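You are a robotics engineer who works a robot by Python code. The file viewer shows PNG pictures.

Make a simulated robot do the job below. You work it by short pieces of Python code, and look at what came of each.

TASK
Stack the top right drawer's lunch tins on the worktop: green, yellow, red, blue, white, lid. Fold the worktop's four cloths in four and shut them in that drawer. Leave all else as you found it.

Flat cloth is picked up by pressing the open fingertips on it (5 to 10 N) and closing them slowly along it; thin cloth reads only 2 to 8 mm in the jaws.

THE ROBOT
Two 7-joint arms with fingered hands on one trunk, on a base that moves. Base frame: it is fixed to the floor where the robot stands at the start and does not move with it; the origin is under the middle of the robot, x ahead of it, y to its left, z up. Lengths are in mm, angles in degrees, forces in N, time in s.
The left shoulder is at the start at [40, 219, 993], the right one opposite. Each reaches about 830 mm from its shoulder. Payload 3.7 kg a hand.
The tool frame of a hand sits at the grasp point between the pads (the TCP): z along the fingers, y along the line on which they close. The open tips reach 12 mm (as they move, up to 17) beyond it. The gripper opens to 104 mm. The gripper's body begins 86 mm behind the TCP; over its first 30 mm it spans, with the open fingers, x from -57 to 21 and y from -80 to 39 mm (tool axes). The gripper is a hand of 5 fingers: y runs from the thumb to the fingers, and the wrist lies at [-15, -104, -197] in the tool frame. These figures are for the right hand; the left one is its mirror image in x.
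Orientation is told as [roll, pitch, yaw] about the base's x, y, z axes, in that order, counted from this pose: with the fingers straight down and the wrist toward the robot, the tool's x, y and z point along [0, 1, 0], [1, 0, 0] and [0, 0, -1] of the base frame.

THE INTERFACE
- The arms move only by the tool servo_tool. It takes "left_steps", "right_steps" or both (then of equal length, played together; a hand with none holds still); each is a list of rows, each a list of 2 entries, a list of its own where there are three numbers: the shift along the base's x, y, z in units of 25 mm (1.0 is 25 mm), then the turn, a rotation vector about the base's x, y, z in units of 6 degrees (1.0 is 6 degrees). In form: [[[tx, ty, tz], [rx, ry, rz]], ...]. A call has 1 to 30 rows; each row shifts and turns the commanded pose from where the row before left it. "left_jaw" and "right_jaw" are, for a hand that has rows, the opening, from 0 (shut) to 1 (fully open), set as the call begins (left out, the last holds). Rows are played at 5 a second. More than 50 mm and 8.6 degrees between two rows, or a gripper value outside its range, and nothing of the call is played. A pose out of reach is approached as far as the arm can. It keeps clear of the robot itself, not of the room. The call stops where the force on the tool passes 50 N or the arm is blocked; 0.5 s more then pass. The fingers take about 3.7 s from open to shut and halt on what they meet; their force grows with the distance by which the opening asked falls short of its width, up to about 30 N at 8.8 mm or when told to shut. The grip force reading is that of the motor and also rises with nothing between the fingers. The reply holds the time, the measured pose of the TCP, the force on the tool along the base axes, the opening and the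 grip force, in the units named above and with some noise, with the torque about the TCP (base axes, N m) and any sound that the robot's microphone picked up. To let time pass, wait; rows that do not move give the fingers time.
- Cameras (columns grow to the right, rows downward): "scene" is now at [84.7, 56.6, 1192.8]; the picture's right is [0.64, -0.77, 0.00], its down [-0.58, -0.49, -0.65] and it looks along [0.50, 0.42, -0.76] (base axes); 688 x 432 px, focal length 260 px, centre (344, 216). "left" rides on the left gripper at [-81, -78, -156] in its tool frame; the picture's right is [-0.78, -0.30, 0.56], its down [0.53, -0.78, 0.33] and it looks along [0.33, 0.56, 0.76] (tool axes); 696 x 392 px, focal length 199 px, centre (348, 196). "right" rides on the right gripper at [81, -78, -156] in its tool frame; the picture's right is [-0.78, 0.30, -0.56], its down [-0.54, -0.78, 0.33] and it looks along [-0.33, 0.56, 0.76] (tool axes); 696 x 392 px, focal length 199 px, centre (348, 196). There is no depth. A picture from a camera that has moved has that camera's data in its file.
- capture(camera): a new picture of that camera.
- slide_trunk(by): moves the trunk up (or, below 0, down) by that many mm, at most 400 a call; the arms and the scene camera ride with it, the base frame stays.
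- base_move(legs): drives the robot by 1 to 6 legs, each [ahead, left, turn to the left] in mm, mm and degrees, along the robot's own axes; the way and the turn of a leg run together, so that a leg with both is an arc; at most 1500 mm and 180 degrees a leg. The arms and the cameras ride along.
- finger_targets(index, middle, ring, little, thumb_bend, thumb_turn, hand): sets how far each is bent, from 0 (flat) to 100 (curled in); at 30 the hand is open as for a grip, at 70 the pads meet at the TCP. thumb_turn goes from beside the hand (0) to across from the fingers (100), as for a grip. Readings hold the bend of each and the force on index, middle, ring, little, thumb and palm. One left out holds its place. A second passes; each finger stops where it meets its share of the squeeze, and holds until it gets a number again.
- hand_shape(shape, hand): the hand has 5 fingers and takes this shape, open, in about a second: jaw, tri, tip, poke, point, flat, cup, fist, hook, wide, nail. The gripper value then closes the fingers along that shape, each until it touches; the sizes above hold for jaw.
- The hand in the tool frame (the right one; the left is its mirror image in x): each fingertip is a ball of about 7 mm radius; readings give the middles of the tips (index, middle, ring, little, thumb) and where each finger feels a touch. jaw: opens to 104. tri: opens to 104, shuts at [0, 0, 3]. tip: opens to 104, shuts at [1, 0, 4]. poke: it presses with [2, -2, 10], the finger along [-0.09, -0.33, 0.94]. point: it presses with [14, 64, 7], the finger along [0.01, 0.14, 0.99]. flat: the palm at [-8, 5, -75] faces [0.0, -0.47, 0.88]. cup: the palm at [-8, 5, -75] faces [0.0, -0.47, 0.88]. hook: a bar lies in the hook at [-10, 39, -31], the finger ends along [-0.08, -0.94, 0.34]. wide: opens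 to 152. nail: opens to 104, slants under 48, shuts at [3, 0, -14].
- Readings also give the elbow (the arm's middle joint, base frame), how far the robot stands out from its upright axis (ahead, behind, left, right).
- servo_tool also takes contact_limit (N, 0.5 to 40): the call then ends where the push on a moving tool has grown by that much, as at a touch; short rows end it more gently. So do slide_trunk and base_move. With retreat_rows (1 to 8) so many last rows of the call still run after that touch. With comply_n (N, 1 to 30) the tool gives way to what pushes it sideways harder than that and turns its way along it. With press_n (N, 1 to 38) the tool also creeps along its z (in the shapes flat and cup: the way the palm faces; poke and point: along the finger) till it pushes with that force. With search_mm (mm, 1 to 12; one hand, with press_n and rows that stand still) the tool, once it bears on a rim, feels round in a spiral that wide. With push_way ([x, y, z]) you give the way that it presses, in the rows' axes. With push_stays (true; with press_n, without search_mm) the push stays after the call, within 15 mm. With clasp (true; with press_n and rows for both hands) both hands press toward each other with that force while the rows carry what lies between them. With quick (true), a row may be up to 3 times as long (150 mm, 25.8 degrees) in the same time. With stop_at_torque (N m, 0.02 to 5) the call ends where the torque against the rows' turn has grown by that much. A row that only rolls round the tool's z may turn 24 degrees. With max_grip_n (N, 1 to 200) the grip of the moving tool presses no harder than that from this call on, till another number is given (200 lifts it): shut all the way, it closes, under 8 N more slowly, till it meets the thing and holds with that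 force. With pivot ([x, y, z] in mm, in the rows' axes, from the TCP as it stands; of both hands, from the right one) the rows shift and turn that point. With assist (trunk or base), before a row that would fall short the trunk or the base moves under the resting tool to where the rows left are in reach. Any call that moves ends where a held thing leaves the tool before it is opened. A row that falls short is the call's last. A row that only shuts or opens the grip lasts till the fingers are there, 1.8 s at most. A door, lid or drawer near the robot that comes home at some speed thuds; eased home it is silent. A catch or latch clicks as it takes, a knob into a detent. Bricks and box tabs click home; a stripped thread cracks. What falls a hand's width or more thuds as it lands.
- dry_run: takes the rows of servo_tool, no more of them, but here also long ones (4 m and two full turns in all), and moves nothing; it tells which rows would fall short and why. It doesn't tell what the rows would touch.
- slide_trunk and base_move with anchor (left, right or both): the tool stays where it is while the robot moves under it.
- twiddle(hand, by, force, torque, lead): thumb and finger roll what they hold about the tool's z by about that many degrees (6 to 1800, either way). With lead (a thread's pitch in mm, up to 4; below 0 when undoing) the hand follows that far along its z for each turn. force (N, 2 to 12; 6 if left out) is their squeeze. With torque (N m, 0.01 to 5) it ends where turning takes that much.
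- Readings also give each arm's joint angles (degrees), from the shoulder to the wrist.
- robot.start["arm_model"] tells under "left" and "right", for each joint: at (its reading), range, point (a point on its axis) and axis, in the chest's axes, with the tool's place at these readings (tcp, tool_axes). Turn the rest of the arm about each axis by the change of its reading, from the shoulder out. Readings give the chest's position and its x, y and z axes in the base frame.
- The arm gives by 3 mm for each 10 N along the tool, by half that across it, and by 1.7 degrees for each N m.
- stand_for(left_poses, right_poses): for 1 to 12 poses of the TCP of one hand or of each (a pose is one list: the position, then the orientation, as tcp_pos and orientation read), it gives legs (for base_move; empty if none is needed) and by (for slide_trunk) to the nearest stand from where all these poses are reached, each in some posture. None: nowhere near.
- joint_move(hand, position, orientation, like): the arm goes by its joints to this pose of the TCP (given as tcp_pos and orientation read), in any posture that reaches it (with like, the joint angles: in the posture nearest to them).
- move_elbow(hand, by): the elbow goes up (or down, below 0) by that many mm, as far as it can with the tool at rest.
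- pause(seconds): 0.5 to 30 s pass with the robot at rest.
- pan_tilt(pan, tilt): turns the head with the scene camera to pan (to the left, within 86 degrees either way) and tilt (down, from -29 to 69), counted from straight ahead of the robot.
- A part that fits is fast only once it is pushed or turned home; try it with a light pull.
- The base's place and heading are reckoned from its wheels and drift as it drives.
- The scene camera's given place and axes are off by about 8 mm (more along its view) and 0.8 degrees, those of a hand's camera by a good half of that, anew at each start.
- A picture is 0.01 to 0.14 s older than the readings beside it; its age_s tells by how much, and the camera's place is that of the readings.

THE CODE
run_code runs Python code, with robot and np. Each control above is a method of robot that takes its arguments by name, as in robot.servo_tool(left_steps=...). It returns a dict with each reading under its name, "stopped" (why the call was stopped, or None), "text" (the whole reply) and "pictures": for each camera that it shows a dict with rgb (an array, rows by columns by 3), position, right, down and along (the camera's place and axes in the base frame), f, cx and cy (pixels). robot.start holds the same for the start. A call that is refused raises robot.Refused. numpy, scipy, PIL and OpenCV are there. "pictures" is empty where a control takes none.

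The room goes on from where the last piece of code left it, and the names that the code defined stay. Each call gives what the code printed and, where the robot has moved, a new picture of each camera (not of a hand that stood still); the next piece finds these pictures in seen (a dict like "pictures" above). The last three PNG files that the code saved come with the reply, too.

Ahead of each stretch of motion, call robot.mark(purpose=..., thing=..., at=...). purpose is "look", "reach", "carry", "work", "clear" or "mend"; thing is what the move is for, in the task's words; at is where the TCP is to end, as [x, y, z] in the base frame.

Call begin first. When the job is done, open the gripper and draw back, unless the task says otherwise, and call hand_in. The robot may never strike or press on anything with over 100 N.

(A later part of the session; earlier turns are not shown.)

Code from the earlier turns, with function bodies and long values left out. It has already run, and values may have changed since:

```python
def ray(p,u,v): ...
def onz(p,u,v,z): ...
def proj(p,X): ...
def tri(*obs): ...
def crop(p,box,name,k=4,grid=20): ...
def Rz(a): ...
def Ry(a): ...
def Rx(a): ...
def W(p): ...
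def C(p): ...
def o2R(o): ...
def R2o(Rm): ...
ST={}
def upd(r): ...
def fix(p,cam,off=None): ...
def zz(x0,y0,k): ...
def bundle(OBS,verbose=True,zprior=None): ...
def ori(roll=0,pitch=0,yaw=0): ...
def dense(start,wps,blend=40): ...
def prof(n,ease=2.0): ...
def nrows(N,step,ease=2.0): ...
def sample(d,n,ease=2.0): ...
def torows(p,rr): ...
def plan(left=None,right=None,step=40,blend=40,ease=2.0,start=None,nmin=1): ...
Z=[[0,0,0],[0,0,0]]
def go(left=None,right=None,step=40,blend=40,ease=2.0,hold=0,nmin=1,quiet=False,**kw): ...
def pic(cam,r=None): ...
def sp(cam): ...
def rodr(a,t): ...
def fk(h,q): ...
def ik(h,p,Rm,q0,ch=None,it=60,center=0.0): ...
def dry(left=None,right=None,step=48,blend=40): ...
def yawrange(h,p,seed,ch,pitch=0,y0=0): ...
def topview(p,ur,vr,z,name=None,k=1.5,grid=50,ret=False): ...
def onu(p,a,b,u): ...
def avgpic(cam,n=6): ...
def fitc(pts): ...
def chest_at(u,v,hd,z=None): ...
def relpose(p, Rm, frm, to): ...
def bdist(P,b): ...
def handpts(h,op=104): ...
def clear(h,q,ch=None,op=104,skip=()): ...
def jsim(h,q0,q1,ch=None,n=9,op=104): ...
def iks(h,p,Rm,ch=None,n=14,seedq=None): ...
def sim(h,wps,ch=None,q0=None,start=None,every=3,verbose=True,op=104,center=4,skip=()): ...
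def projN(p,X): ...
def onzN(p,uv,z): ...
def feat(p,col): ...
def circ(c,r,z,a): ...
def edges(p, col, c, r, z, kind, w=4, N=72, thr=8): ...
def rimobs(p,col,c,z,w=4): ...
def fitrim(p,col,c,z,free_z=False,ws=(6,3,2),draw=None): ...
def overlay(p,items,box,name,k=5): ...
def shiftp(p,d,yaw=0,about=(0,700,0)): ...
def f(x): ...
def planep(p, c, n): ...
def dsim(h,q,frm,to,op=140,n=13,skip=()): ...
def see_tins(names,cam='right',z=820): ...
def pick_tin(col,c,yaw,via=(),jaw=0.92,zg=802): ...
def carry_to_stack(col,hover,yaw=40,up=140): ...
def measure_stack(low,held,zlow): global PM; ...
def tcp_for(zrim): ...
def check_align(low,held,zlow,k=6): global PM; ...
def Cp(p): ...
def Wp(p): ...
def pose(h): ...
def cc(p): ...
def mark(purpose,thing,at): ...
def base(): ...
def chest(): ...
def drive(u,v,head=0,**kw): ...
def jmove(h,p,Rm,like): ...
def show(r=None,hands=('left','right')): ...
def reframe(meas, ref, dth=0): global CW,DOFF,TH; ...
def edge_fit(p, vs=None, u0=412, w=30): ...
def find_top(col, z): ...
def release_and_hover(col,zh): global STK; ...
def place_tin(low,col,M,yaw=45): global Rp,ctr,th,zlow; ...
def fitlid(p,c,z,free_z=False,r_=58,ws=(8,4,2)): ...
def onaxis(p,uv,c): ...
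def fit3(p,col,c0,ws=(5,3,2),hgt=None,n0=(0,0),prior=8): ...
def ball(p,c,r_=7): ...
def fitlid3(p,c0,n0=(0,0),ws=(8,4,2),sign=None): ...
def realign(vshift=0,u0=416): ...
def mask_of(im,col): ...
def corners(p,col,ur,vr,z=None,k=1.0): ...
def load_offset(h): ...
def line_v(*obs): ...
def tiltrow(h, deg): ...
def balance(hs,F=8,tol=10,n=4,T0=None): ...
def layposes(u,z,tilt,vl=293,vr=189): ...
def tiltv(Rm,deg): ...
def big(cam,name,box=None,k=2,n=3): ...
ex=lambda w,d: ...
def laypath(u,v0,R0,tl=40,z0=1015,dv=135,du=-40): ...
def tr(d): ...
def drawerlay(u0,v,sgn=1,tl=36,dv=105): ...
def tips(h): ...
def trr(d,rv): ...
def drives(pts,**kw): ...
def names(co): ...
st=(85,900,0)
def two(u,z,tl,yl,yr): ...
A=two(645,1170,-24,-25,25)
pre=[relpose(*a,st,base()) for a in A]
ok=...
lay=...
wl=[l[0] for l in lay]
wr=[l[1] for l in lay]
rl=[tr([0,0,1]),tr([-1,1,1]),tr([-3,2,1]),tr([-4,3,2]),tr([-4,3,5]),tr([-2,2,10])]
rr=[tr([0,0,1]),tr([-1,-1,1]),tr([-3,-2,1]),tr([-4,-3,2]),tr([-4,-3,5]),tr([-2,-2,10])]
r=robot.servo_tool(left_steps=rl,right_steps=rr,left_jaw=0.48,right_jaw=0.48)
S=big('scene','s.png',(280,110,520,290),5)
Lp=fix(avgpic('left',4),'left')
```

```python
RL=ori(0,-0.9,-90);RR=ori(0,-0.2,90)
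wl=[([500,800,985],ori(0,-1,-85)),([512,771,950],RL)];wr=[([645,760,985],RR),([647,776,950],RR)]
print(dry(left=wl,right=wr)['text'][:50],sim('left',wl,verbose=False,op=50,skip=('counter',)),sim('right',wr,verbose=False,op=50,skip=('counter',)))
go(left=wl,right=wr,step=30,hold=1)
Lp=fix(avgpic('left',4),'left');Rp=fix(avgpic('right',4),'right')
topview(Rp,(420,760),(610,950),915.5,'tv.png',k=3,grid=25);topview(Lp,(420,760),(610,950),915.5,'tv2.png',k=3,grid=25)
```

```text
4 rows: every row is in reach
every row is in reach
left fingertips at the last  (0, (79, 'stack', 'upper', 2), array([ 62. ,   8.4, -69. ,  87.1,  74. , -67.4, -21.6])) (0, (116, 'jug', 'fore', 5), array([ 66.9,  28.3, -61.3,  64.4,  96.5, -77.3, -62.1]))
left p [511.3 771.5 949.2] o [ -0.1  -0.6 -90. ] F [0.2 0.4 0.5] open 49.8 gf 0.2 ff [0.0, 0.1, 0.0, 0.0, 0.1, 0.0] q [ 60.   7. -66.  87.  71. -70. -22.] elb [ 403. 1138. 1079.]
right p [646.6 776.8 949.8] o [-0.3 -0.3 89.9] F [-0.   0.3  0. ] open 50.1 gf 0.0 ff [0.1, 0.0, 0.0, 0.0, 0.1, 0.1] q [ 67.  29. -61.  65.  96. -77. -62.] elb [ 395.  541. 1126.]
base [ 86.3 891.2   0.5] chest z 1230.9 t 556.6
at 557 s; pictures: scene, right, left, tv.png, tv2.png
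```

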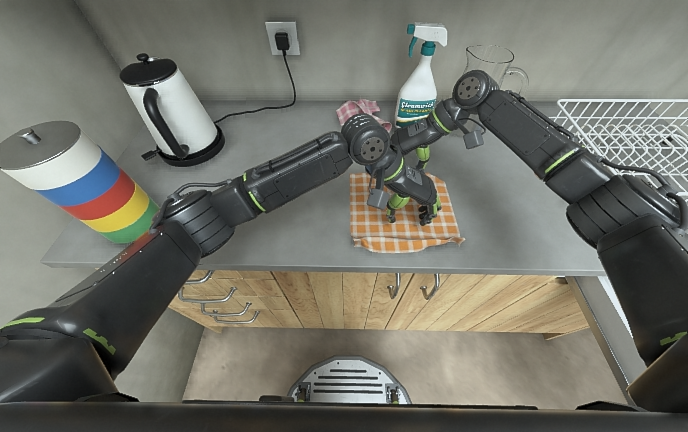

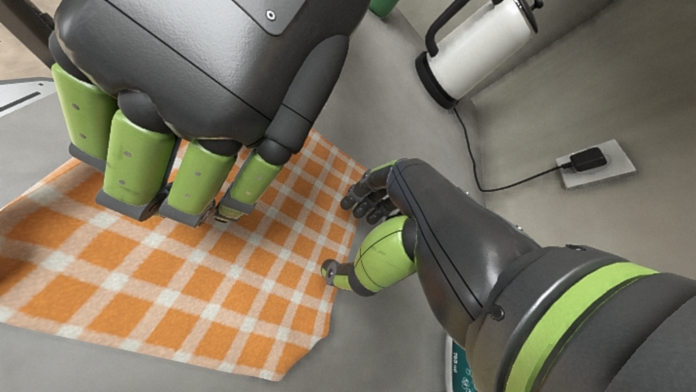

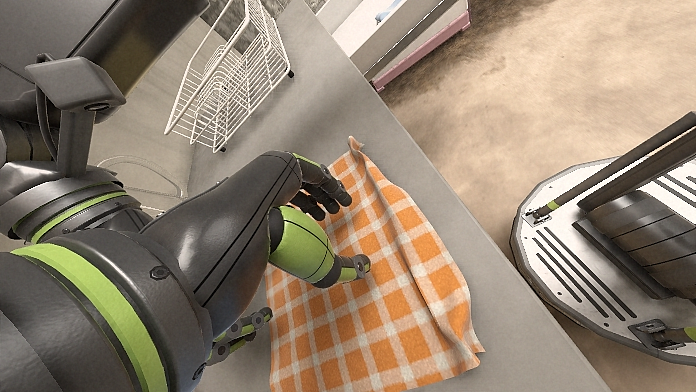

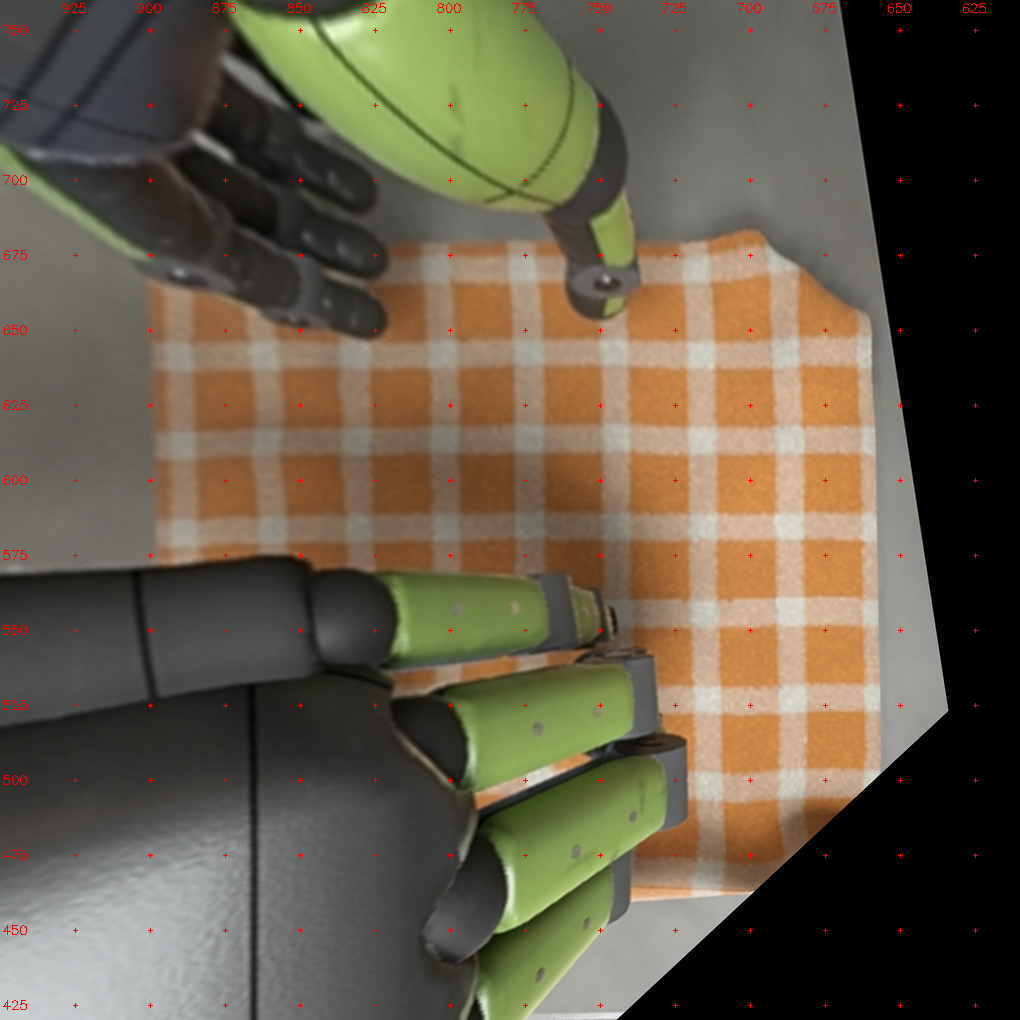

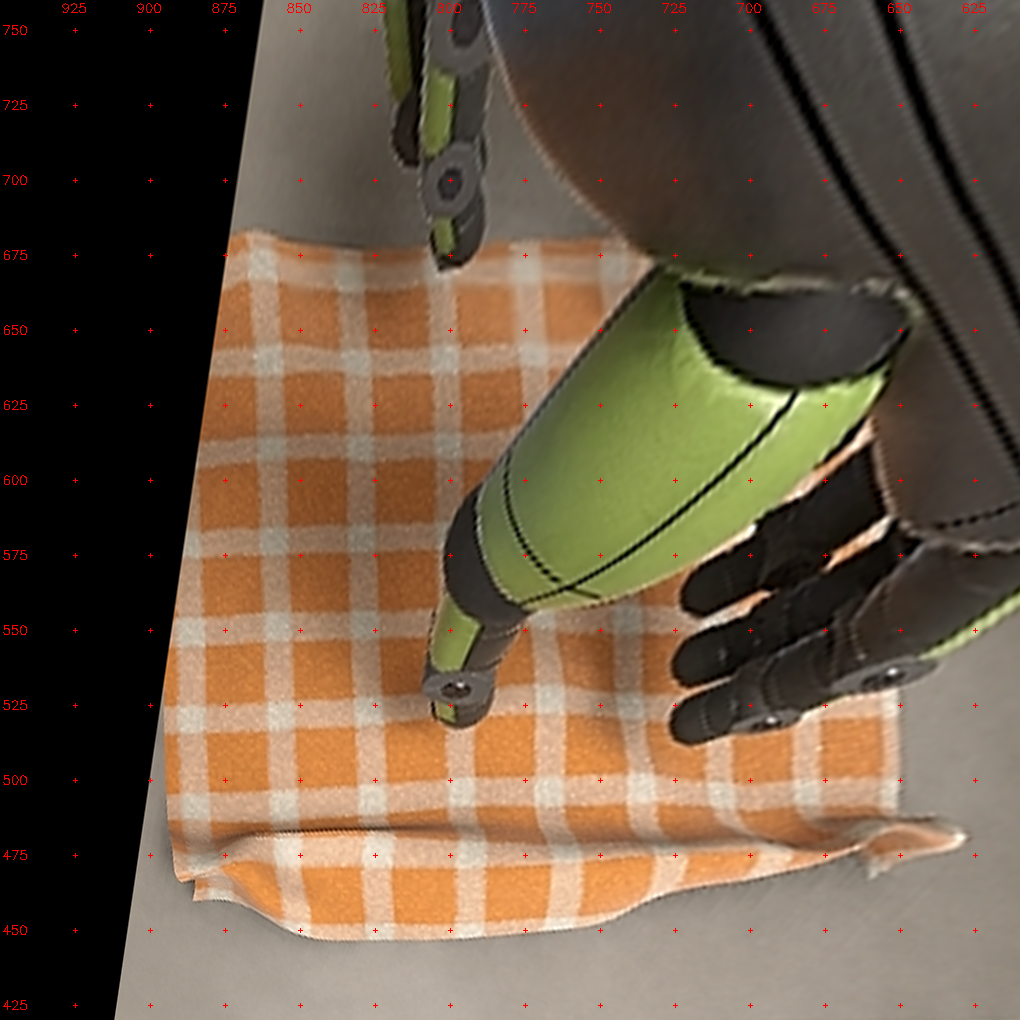

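```python
go(left=[([503,767.5,932],RL)],right=[([647,779,932],RR)],step=16,quiet=True)
r=robot.servo_tool(left_steps=[Z]*5,right_steps=[Z]*5,press_n=7);show(r)
print(load_offset('left'),load_offset('right'))
if max(abs(load_offset(h)[0]) for h in('left','right'))>14: balance(['left','right'],F=7,tol=14,n=2)
if max(abs(load_offset(h)[0]) for h in('left','right'))<=16:
    mark('work','orange cloth',[647,779,922])
    r=robot.servo_tool(left_steps=[Z]*11,right_steps=[Z]*11,press_n=7,left_jaw=0,right_jaw=0);show(r)
    for h in ('left','right'): print(h,ST[h+'_fingertips'])
    Rp=big('right','r.png',(0,60,500,392),2.5);Lp=big('left','l.png',(200,60,560,392),3)
```

```text
left p [502.8 767.  923.9] o [  0.1  -1.1 -90. ] F [1.  0.6 6. ] open 50.1 gf 0.1 ff [0.0, 0.0, 0.1, 0.1, 0.1, 0.0] q [ 57.   7. -67.  87.  69. -68. -23.] elb [ 394. 1137. 1065.]
right p [647.1 779.1 921.4] o [ 0.2 -0.5 89.9] F [-0.9 -0.4  7.9] open 50.2 gf 0.0 ff [0.0, 0.1, 0.1, 0.1, 0.1, 0.0] q [ 64.  27. -61.  62.  96. -76. -65.] elb [ 394.  549. 1114.]
base [ 86.3 891.2   0.5] chest z 1231.0 t 558.6
(np.float64(-10.5), np.float64(-7.7)) (np.float64(-16.0), np.float64(9.1))
load {'left': np.float64(-10.5), 'right': np.float64(-16.0)} [np.float64(-1.1), np.float64(-0.5)]
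load {'left': np.float64(1.4), 'right': np.float64(12.5)} [np.float64(-1.0), np.float64(-0.2)]
left p [503.1 766.6 924.3] o [  0.3  -0.9 -90.2] F [0.3 0.9 7. ] open 0.0 gf 30.8 ff [0.0, 0.1, 0.0, 0.1, 0.0, 0.1] q [ 57.   7. -68.  87.  69. -68. -23.] elb [ 395. 1136. 1065.]
right p [647.7 779.  922.5] o [-0.2  0.  89.9] F [0.2 0.1 7. ] open 0.0 gf 29.7 ff [0.0, 0.0, 0.1, 0.0, 0.0, 0.0] q [ 64.  27. -61.  62.  95. -76. -64.] elb [ 394.  549. 1115.]
base [ 86.3 891.2   0.5] chest z 1230.9 t 564.5
left [[-7.9, 3.8, 5.8], [13.3, -0.2, 4.6], [28.0, 0.0, 1.2], [41.8, 2.1, -12.2], [-0.2, -8.4, 2.7]]
right [[7.3, 5.0, 5.1], [-9.2, 3.8, 4.3], [-27.9, -0.3, 0.3], [-42.7, 2.4, -11.8], [0.5, -7.3, 4.2]]
at 565 s; pictures: scene, right, left, r.png, l.png
```

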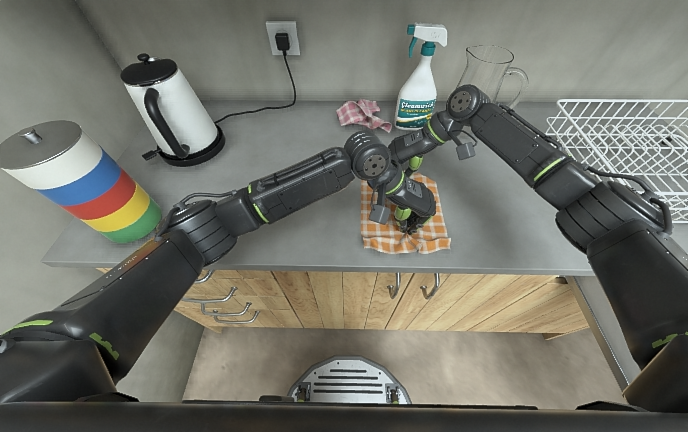

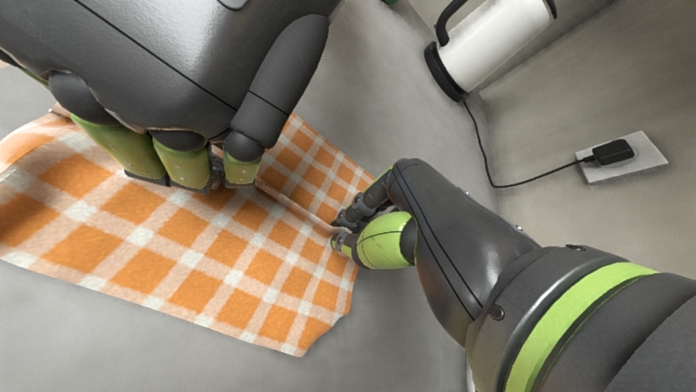

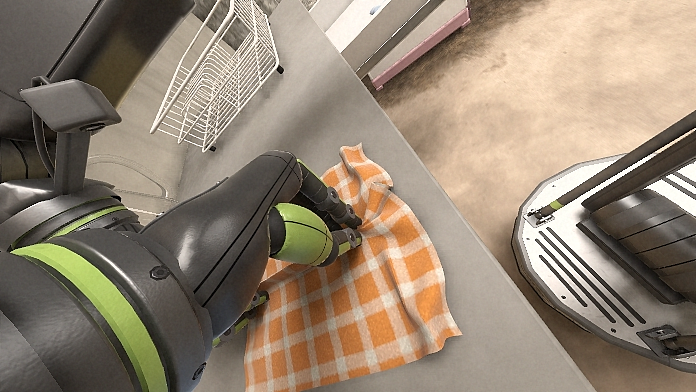

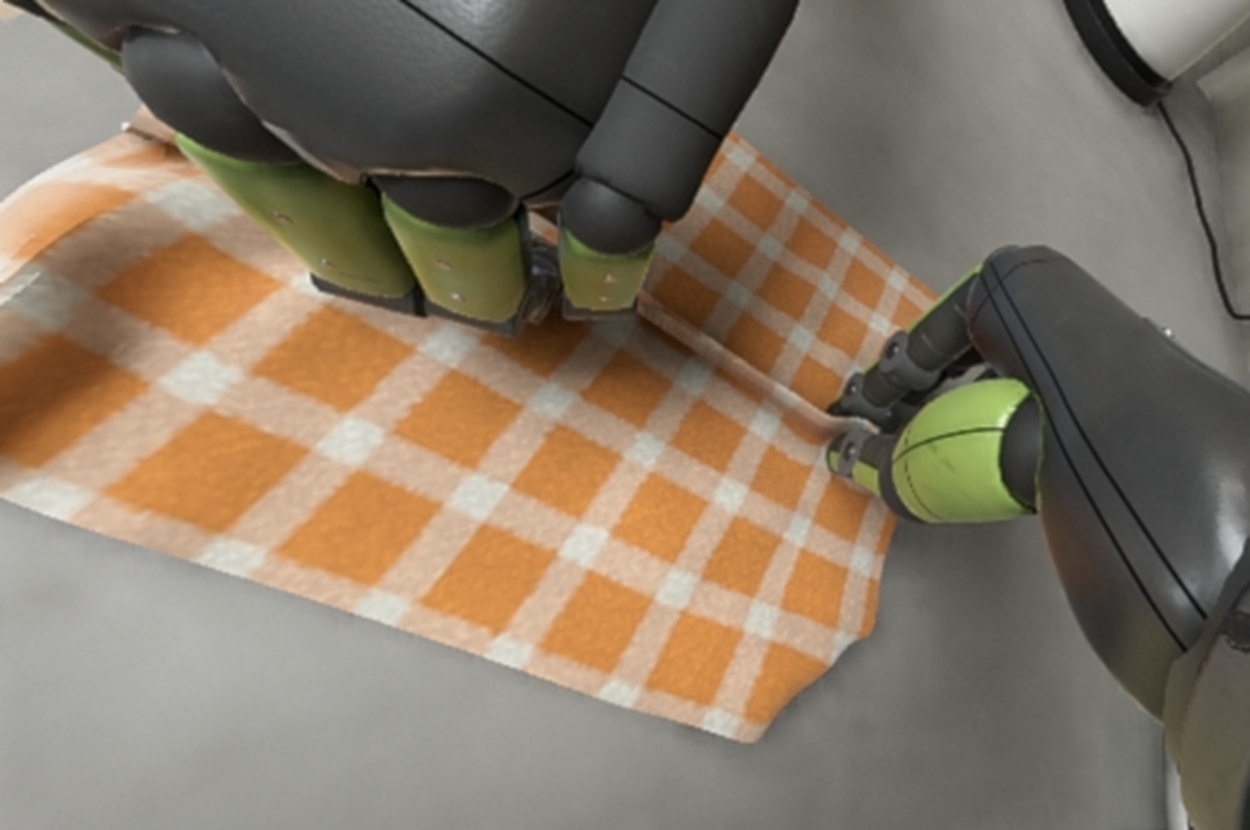

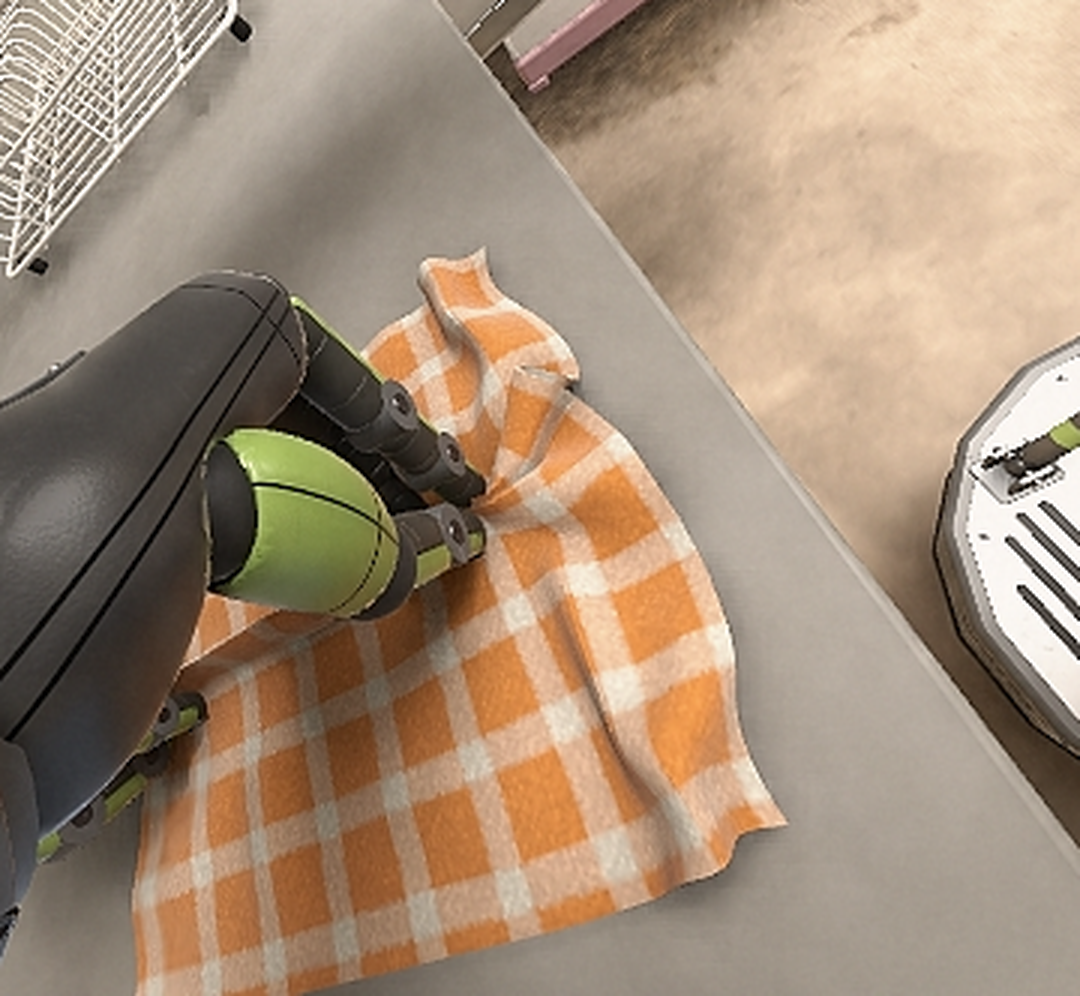

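```python
go(left=[([503,762,990],RL),([503,745,1045],RL),([503,702,1050],RL)],right=[([647.5,770,990],RR),([647.5,750,1045],RR),([647.5,705,1050],RR)],step=18,blend=20,hold=2)
Rp=big('right','r.png',(0,60,500,392),2.5);Lp=big('left','l.png',(200,60,560,392),3);S=big('scene','s.png',(380,100,560,260),6)
```

```text
left p [ 503.1  702.7 1046.7] o [ -0.3  -0.7 -90.2] F [1.1 0.4 0. ] open 0.0 gf 30.2 ff [0.1, 0.1, 0.0, 0.0, 0.0, 0.1] q [ 76.  -3. -69.  80.  80. -71. -14.] elb [ 433. 1080. 1160.]
right p [ 647.1  704.4 1045.8] o [ 0.3  0.  90.2] F [-0.8  0.3 -0.3] open 0.0 gf 30.2 ff [0.0, 0.0, 0.0, 0.0, 0.0, 0.1] q [ 75.  35. -57.  65. 101. -90. -62.] elb [ 391.  509. 1173.]
base [ 86.3 891.2   0.5] chest z 1230.9 t 567.8
at 568 s; pictures: scene, right, left, r.png, l.png, s.png
```

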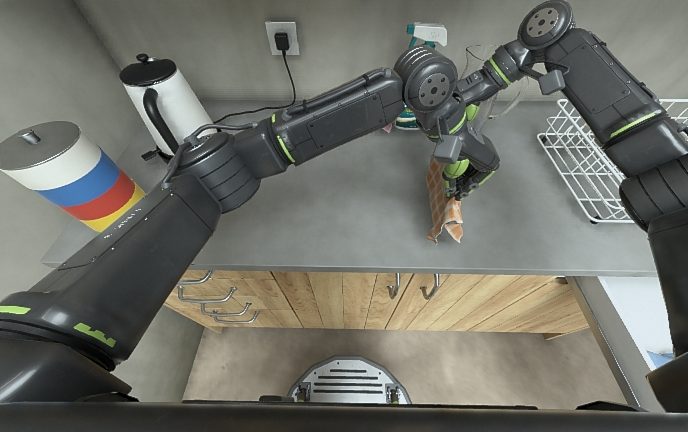

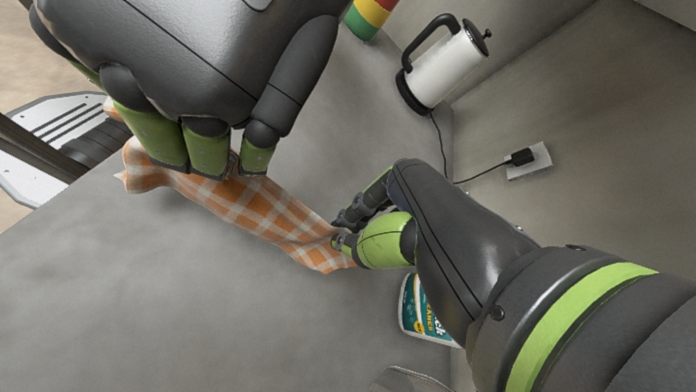

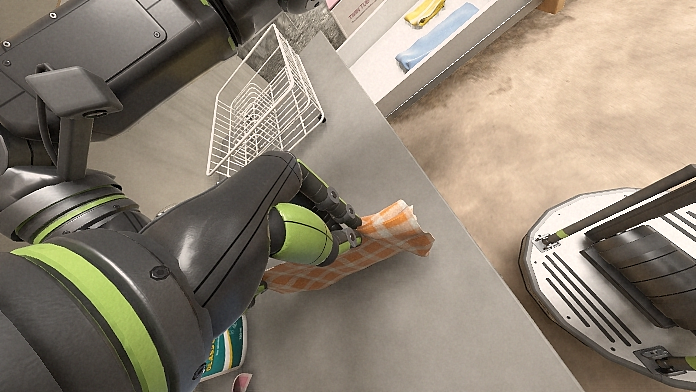

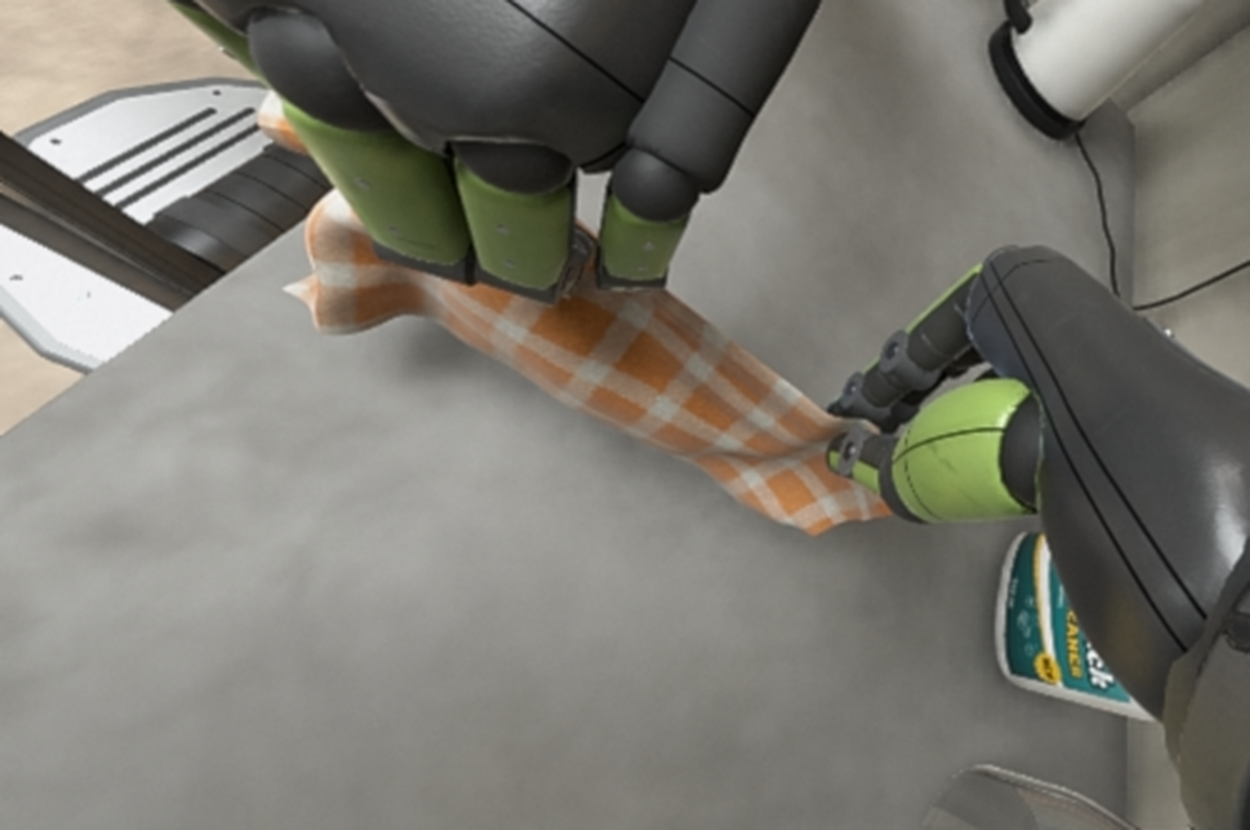

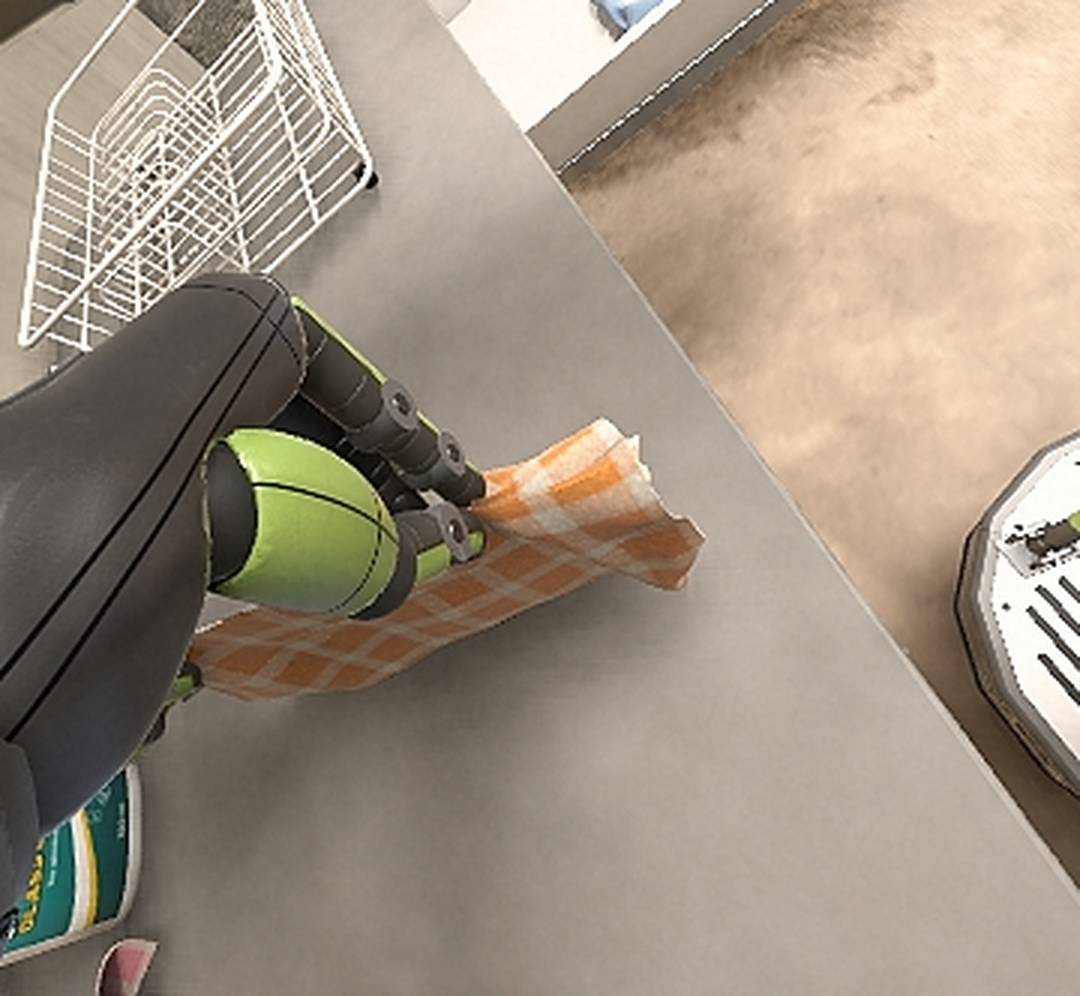

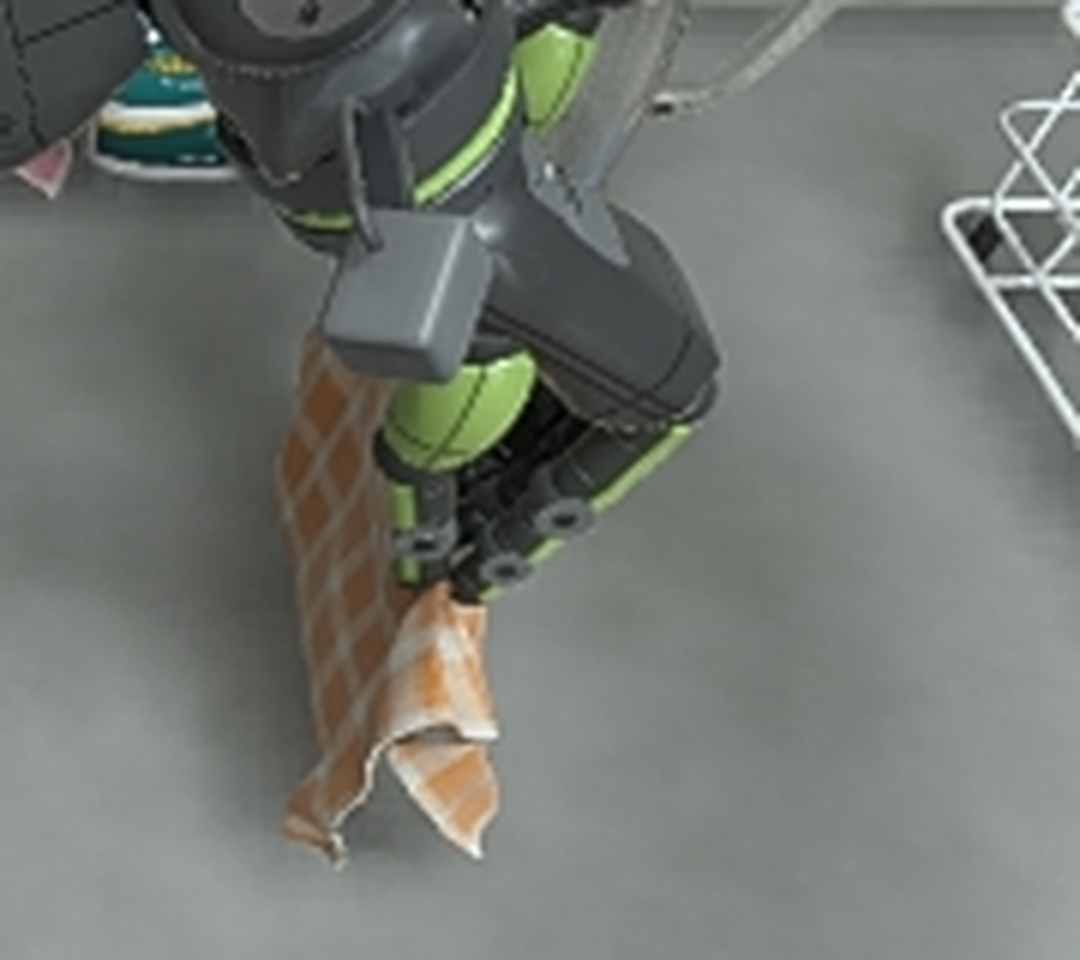

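```python
def laypath(u,v0,Rb,tl,z0,dv,du=0):
    return [([u+du,v0+6,z0],tiltv(Rb,tl*0.15)),([u+du,v0+30,z0-22],tiltv(Rb,tl*0.35)),([u+du,v0+dv*0.76,946],tiltv(Rb,tl*0.9)),([u+du,v0+dv,931],tiltv(Rb,tl))]
wl=laypath(503,700,RL,38,1030,150);wr=laypath(647,703,RR,35,1030,150)
t=dry(left=ex(wl,[0,50,8]),right=ex(wr,[0,50,8]))['text'];print(t[:200])
for h,w in(('left',wl),('right',wr)):
    e,c,q=sim(h,ex(w,[0,50,8]),verbose=False,op=16,skip=('counter',));print(e,c,q.round())
if 'every row' in t:
    go(left=wl,right=wr,step=14,blend=20,hold=1)
    Rp=big('right','r.png',(0,60,500,392),2.5);S=big('scene','s.png',(300,130,480,280),6)
```

```text
6 rows: every row is in reach
every row is in reach
left fingertips at the last pose, as now bent (base frame): [[188.0, 982.0, 937.0], [206.0, 991.0, 935.0], [220.0, 996.0, 938.0], [232.0, 1006.0, 949.0], [192.0, 995.0, 931.0]]
r
0 (89, 'hnd', 'tip', 9) [ 32.  34. -44.  96. 113. -54. -72.]
0 (91, 'upper', 'fore', 2) [ 80.  -9. -83.  35.  79. -85. -46.]
left p [504.8 851.5 931.4] o [  0.3 -39.2 -89.7] F [5.2 0.1 2.6] open 0.0 gf 30.6 ff [0.0, 0.0, 0.0, 0.0, 0.1, 0.0] q [ 34.  28. -50.  94. 109. -49. -69.] elb [ 296. 1253. 1002.]
right p [646.2 855.1 930.6] o [ 0.2 34.8 90.3] F [-2.7 -1.  -1.1] open 0.0 gf 29.9 ff [0.0, 0.1, 0.0, 0.0, 0.0, 0.1] q [ 77.   2. -78.  48.  74. -88. -45.] elb [ 437.  688. 1162.]
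base [ 86.3 891.2   0.5] chest z 1230.8 t 572.3
at 572 s; pictures: scene, right, left, r.png, s.png
```

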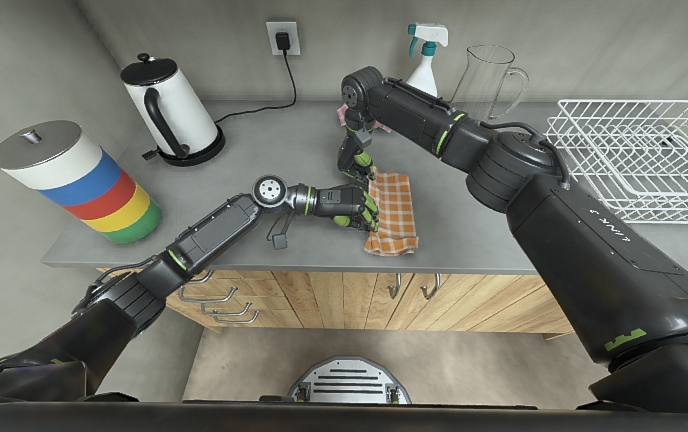

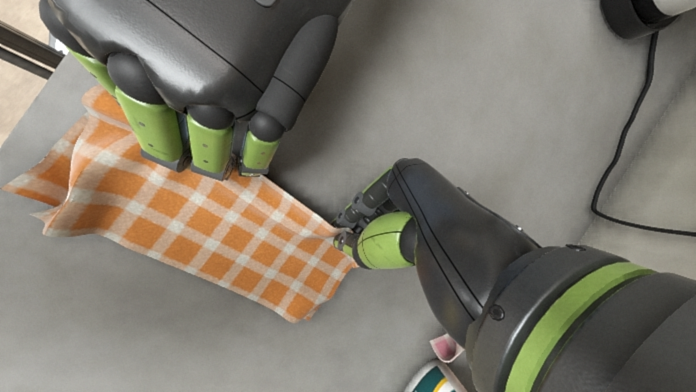

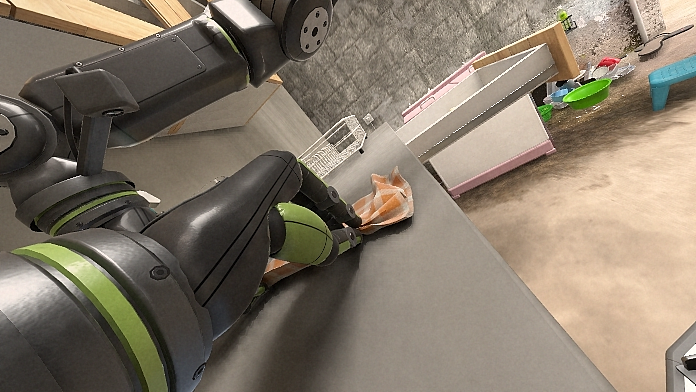

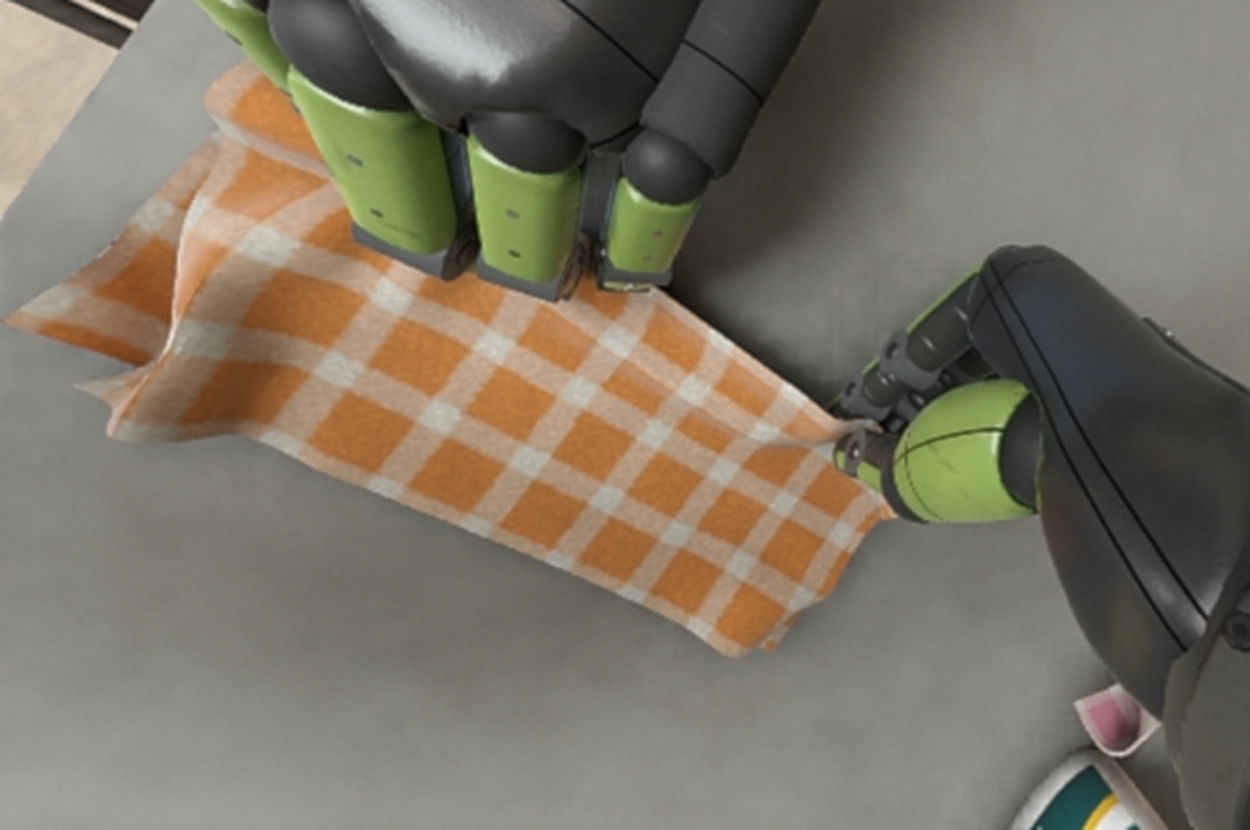

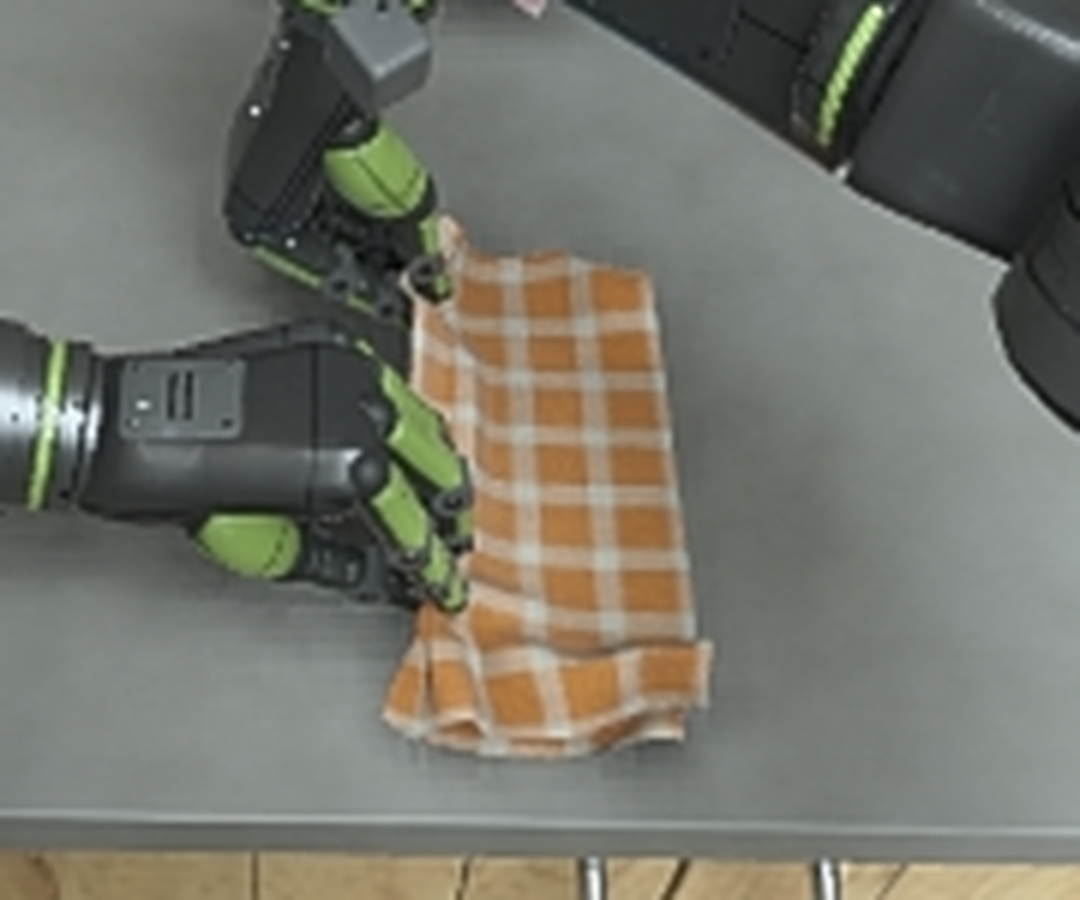

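```python
mark('clear','orange cloth',[600,850,1050])
rows=[tr([0,0,1.5]),tr([0,0,2.5]),tr([0,1,2]),tr([0,3,0.5]),tr([0,7,0]),tr([0,10,0]),tr([0,12,0]),tr([0,12,1]),tr([0,8,6])]
r=robot.servo_tool(left_steps=rows,right_steps=rows,left_jaw=0.17,right_jaw=0.17);upd(r)
wl=[([485,950,1000],tiltv(RL,22)),([440,1020,1080],ori(0,0,-70))];wr=[([630,890,1000],tiltv(RR,15)),([600,810,1050],ori(0,0,50))]
print(sim('left',wl,verbose=False,op=18,skip=('counter',)))
go(left=wl,right=wr,step=35)
S=big('scene','s.png',(300,130,480,280),6,n=5);topview(S,(400,720),(680,960),917,'tv.png',k=3,grid=25)
Rp=big('right','r.png',(100,100,450,392),3.5)
```

```text
(0, (65, 'stack', 'fore', 4), array([ 65.4,  55.8, -50.4, 130.3,  91.6, -75.9,  -0.4]))
left p [ 440.2 1019.7 1080. ] o [ -0.1  -0.1 -69.9] F [ 0.2  0.  -0.5] open 17.8 gf 0.1 ff [0.1, 0.0, 0.0, 0.1, 0.0, 0.0] q [ 66.  56. -52. 130.  92. -75.  -0.] elb [ 303. 1370. 1167.]
right p [ 598.9  810.3 1050.8] o [-0.   0.2 49.8] F [ 0.4  0.5 -0.7] open 19.1 gf 0.1 ff [0.0, 0.0, 0.0, 0.0, 0.1, 0.1] q [ 74.  39. -65. 102.  75. -70.   9.] elb [ 378.  490. 1169.]
base [ 86.3 891.2   0.5] chest z 1231.0 t 578.1
at 578 s; pictures: scene, right, left, s.png, tv.png, r.png
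```

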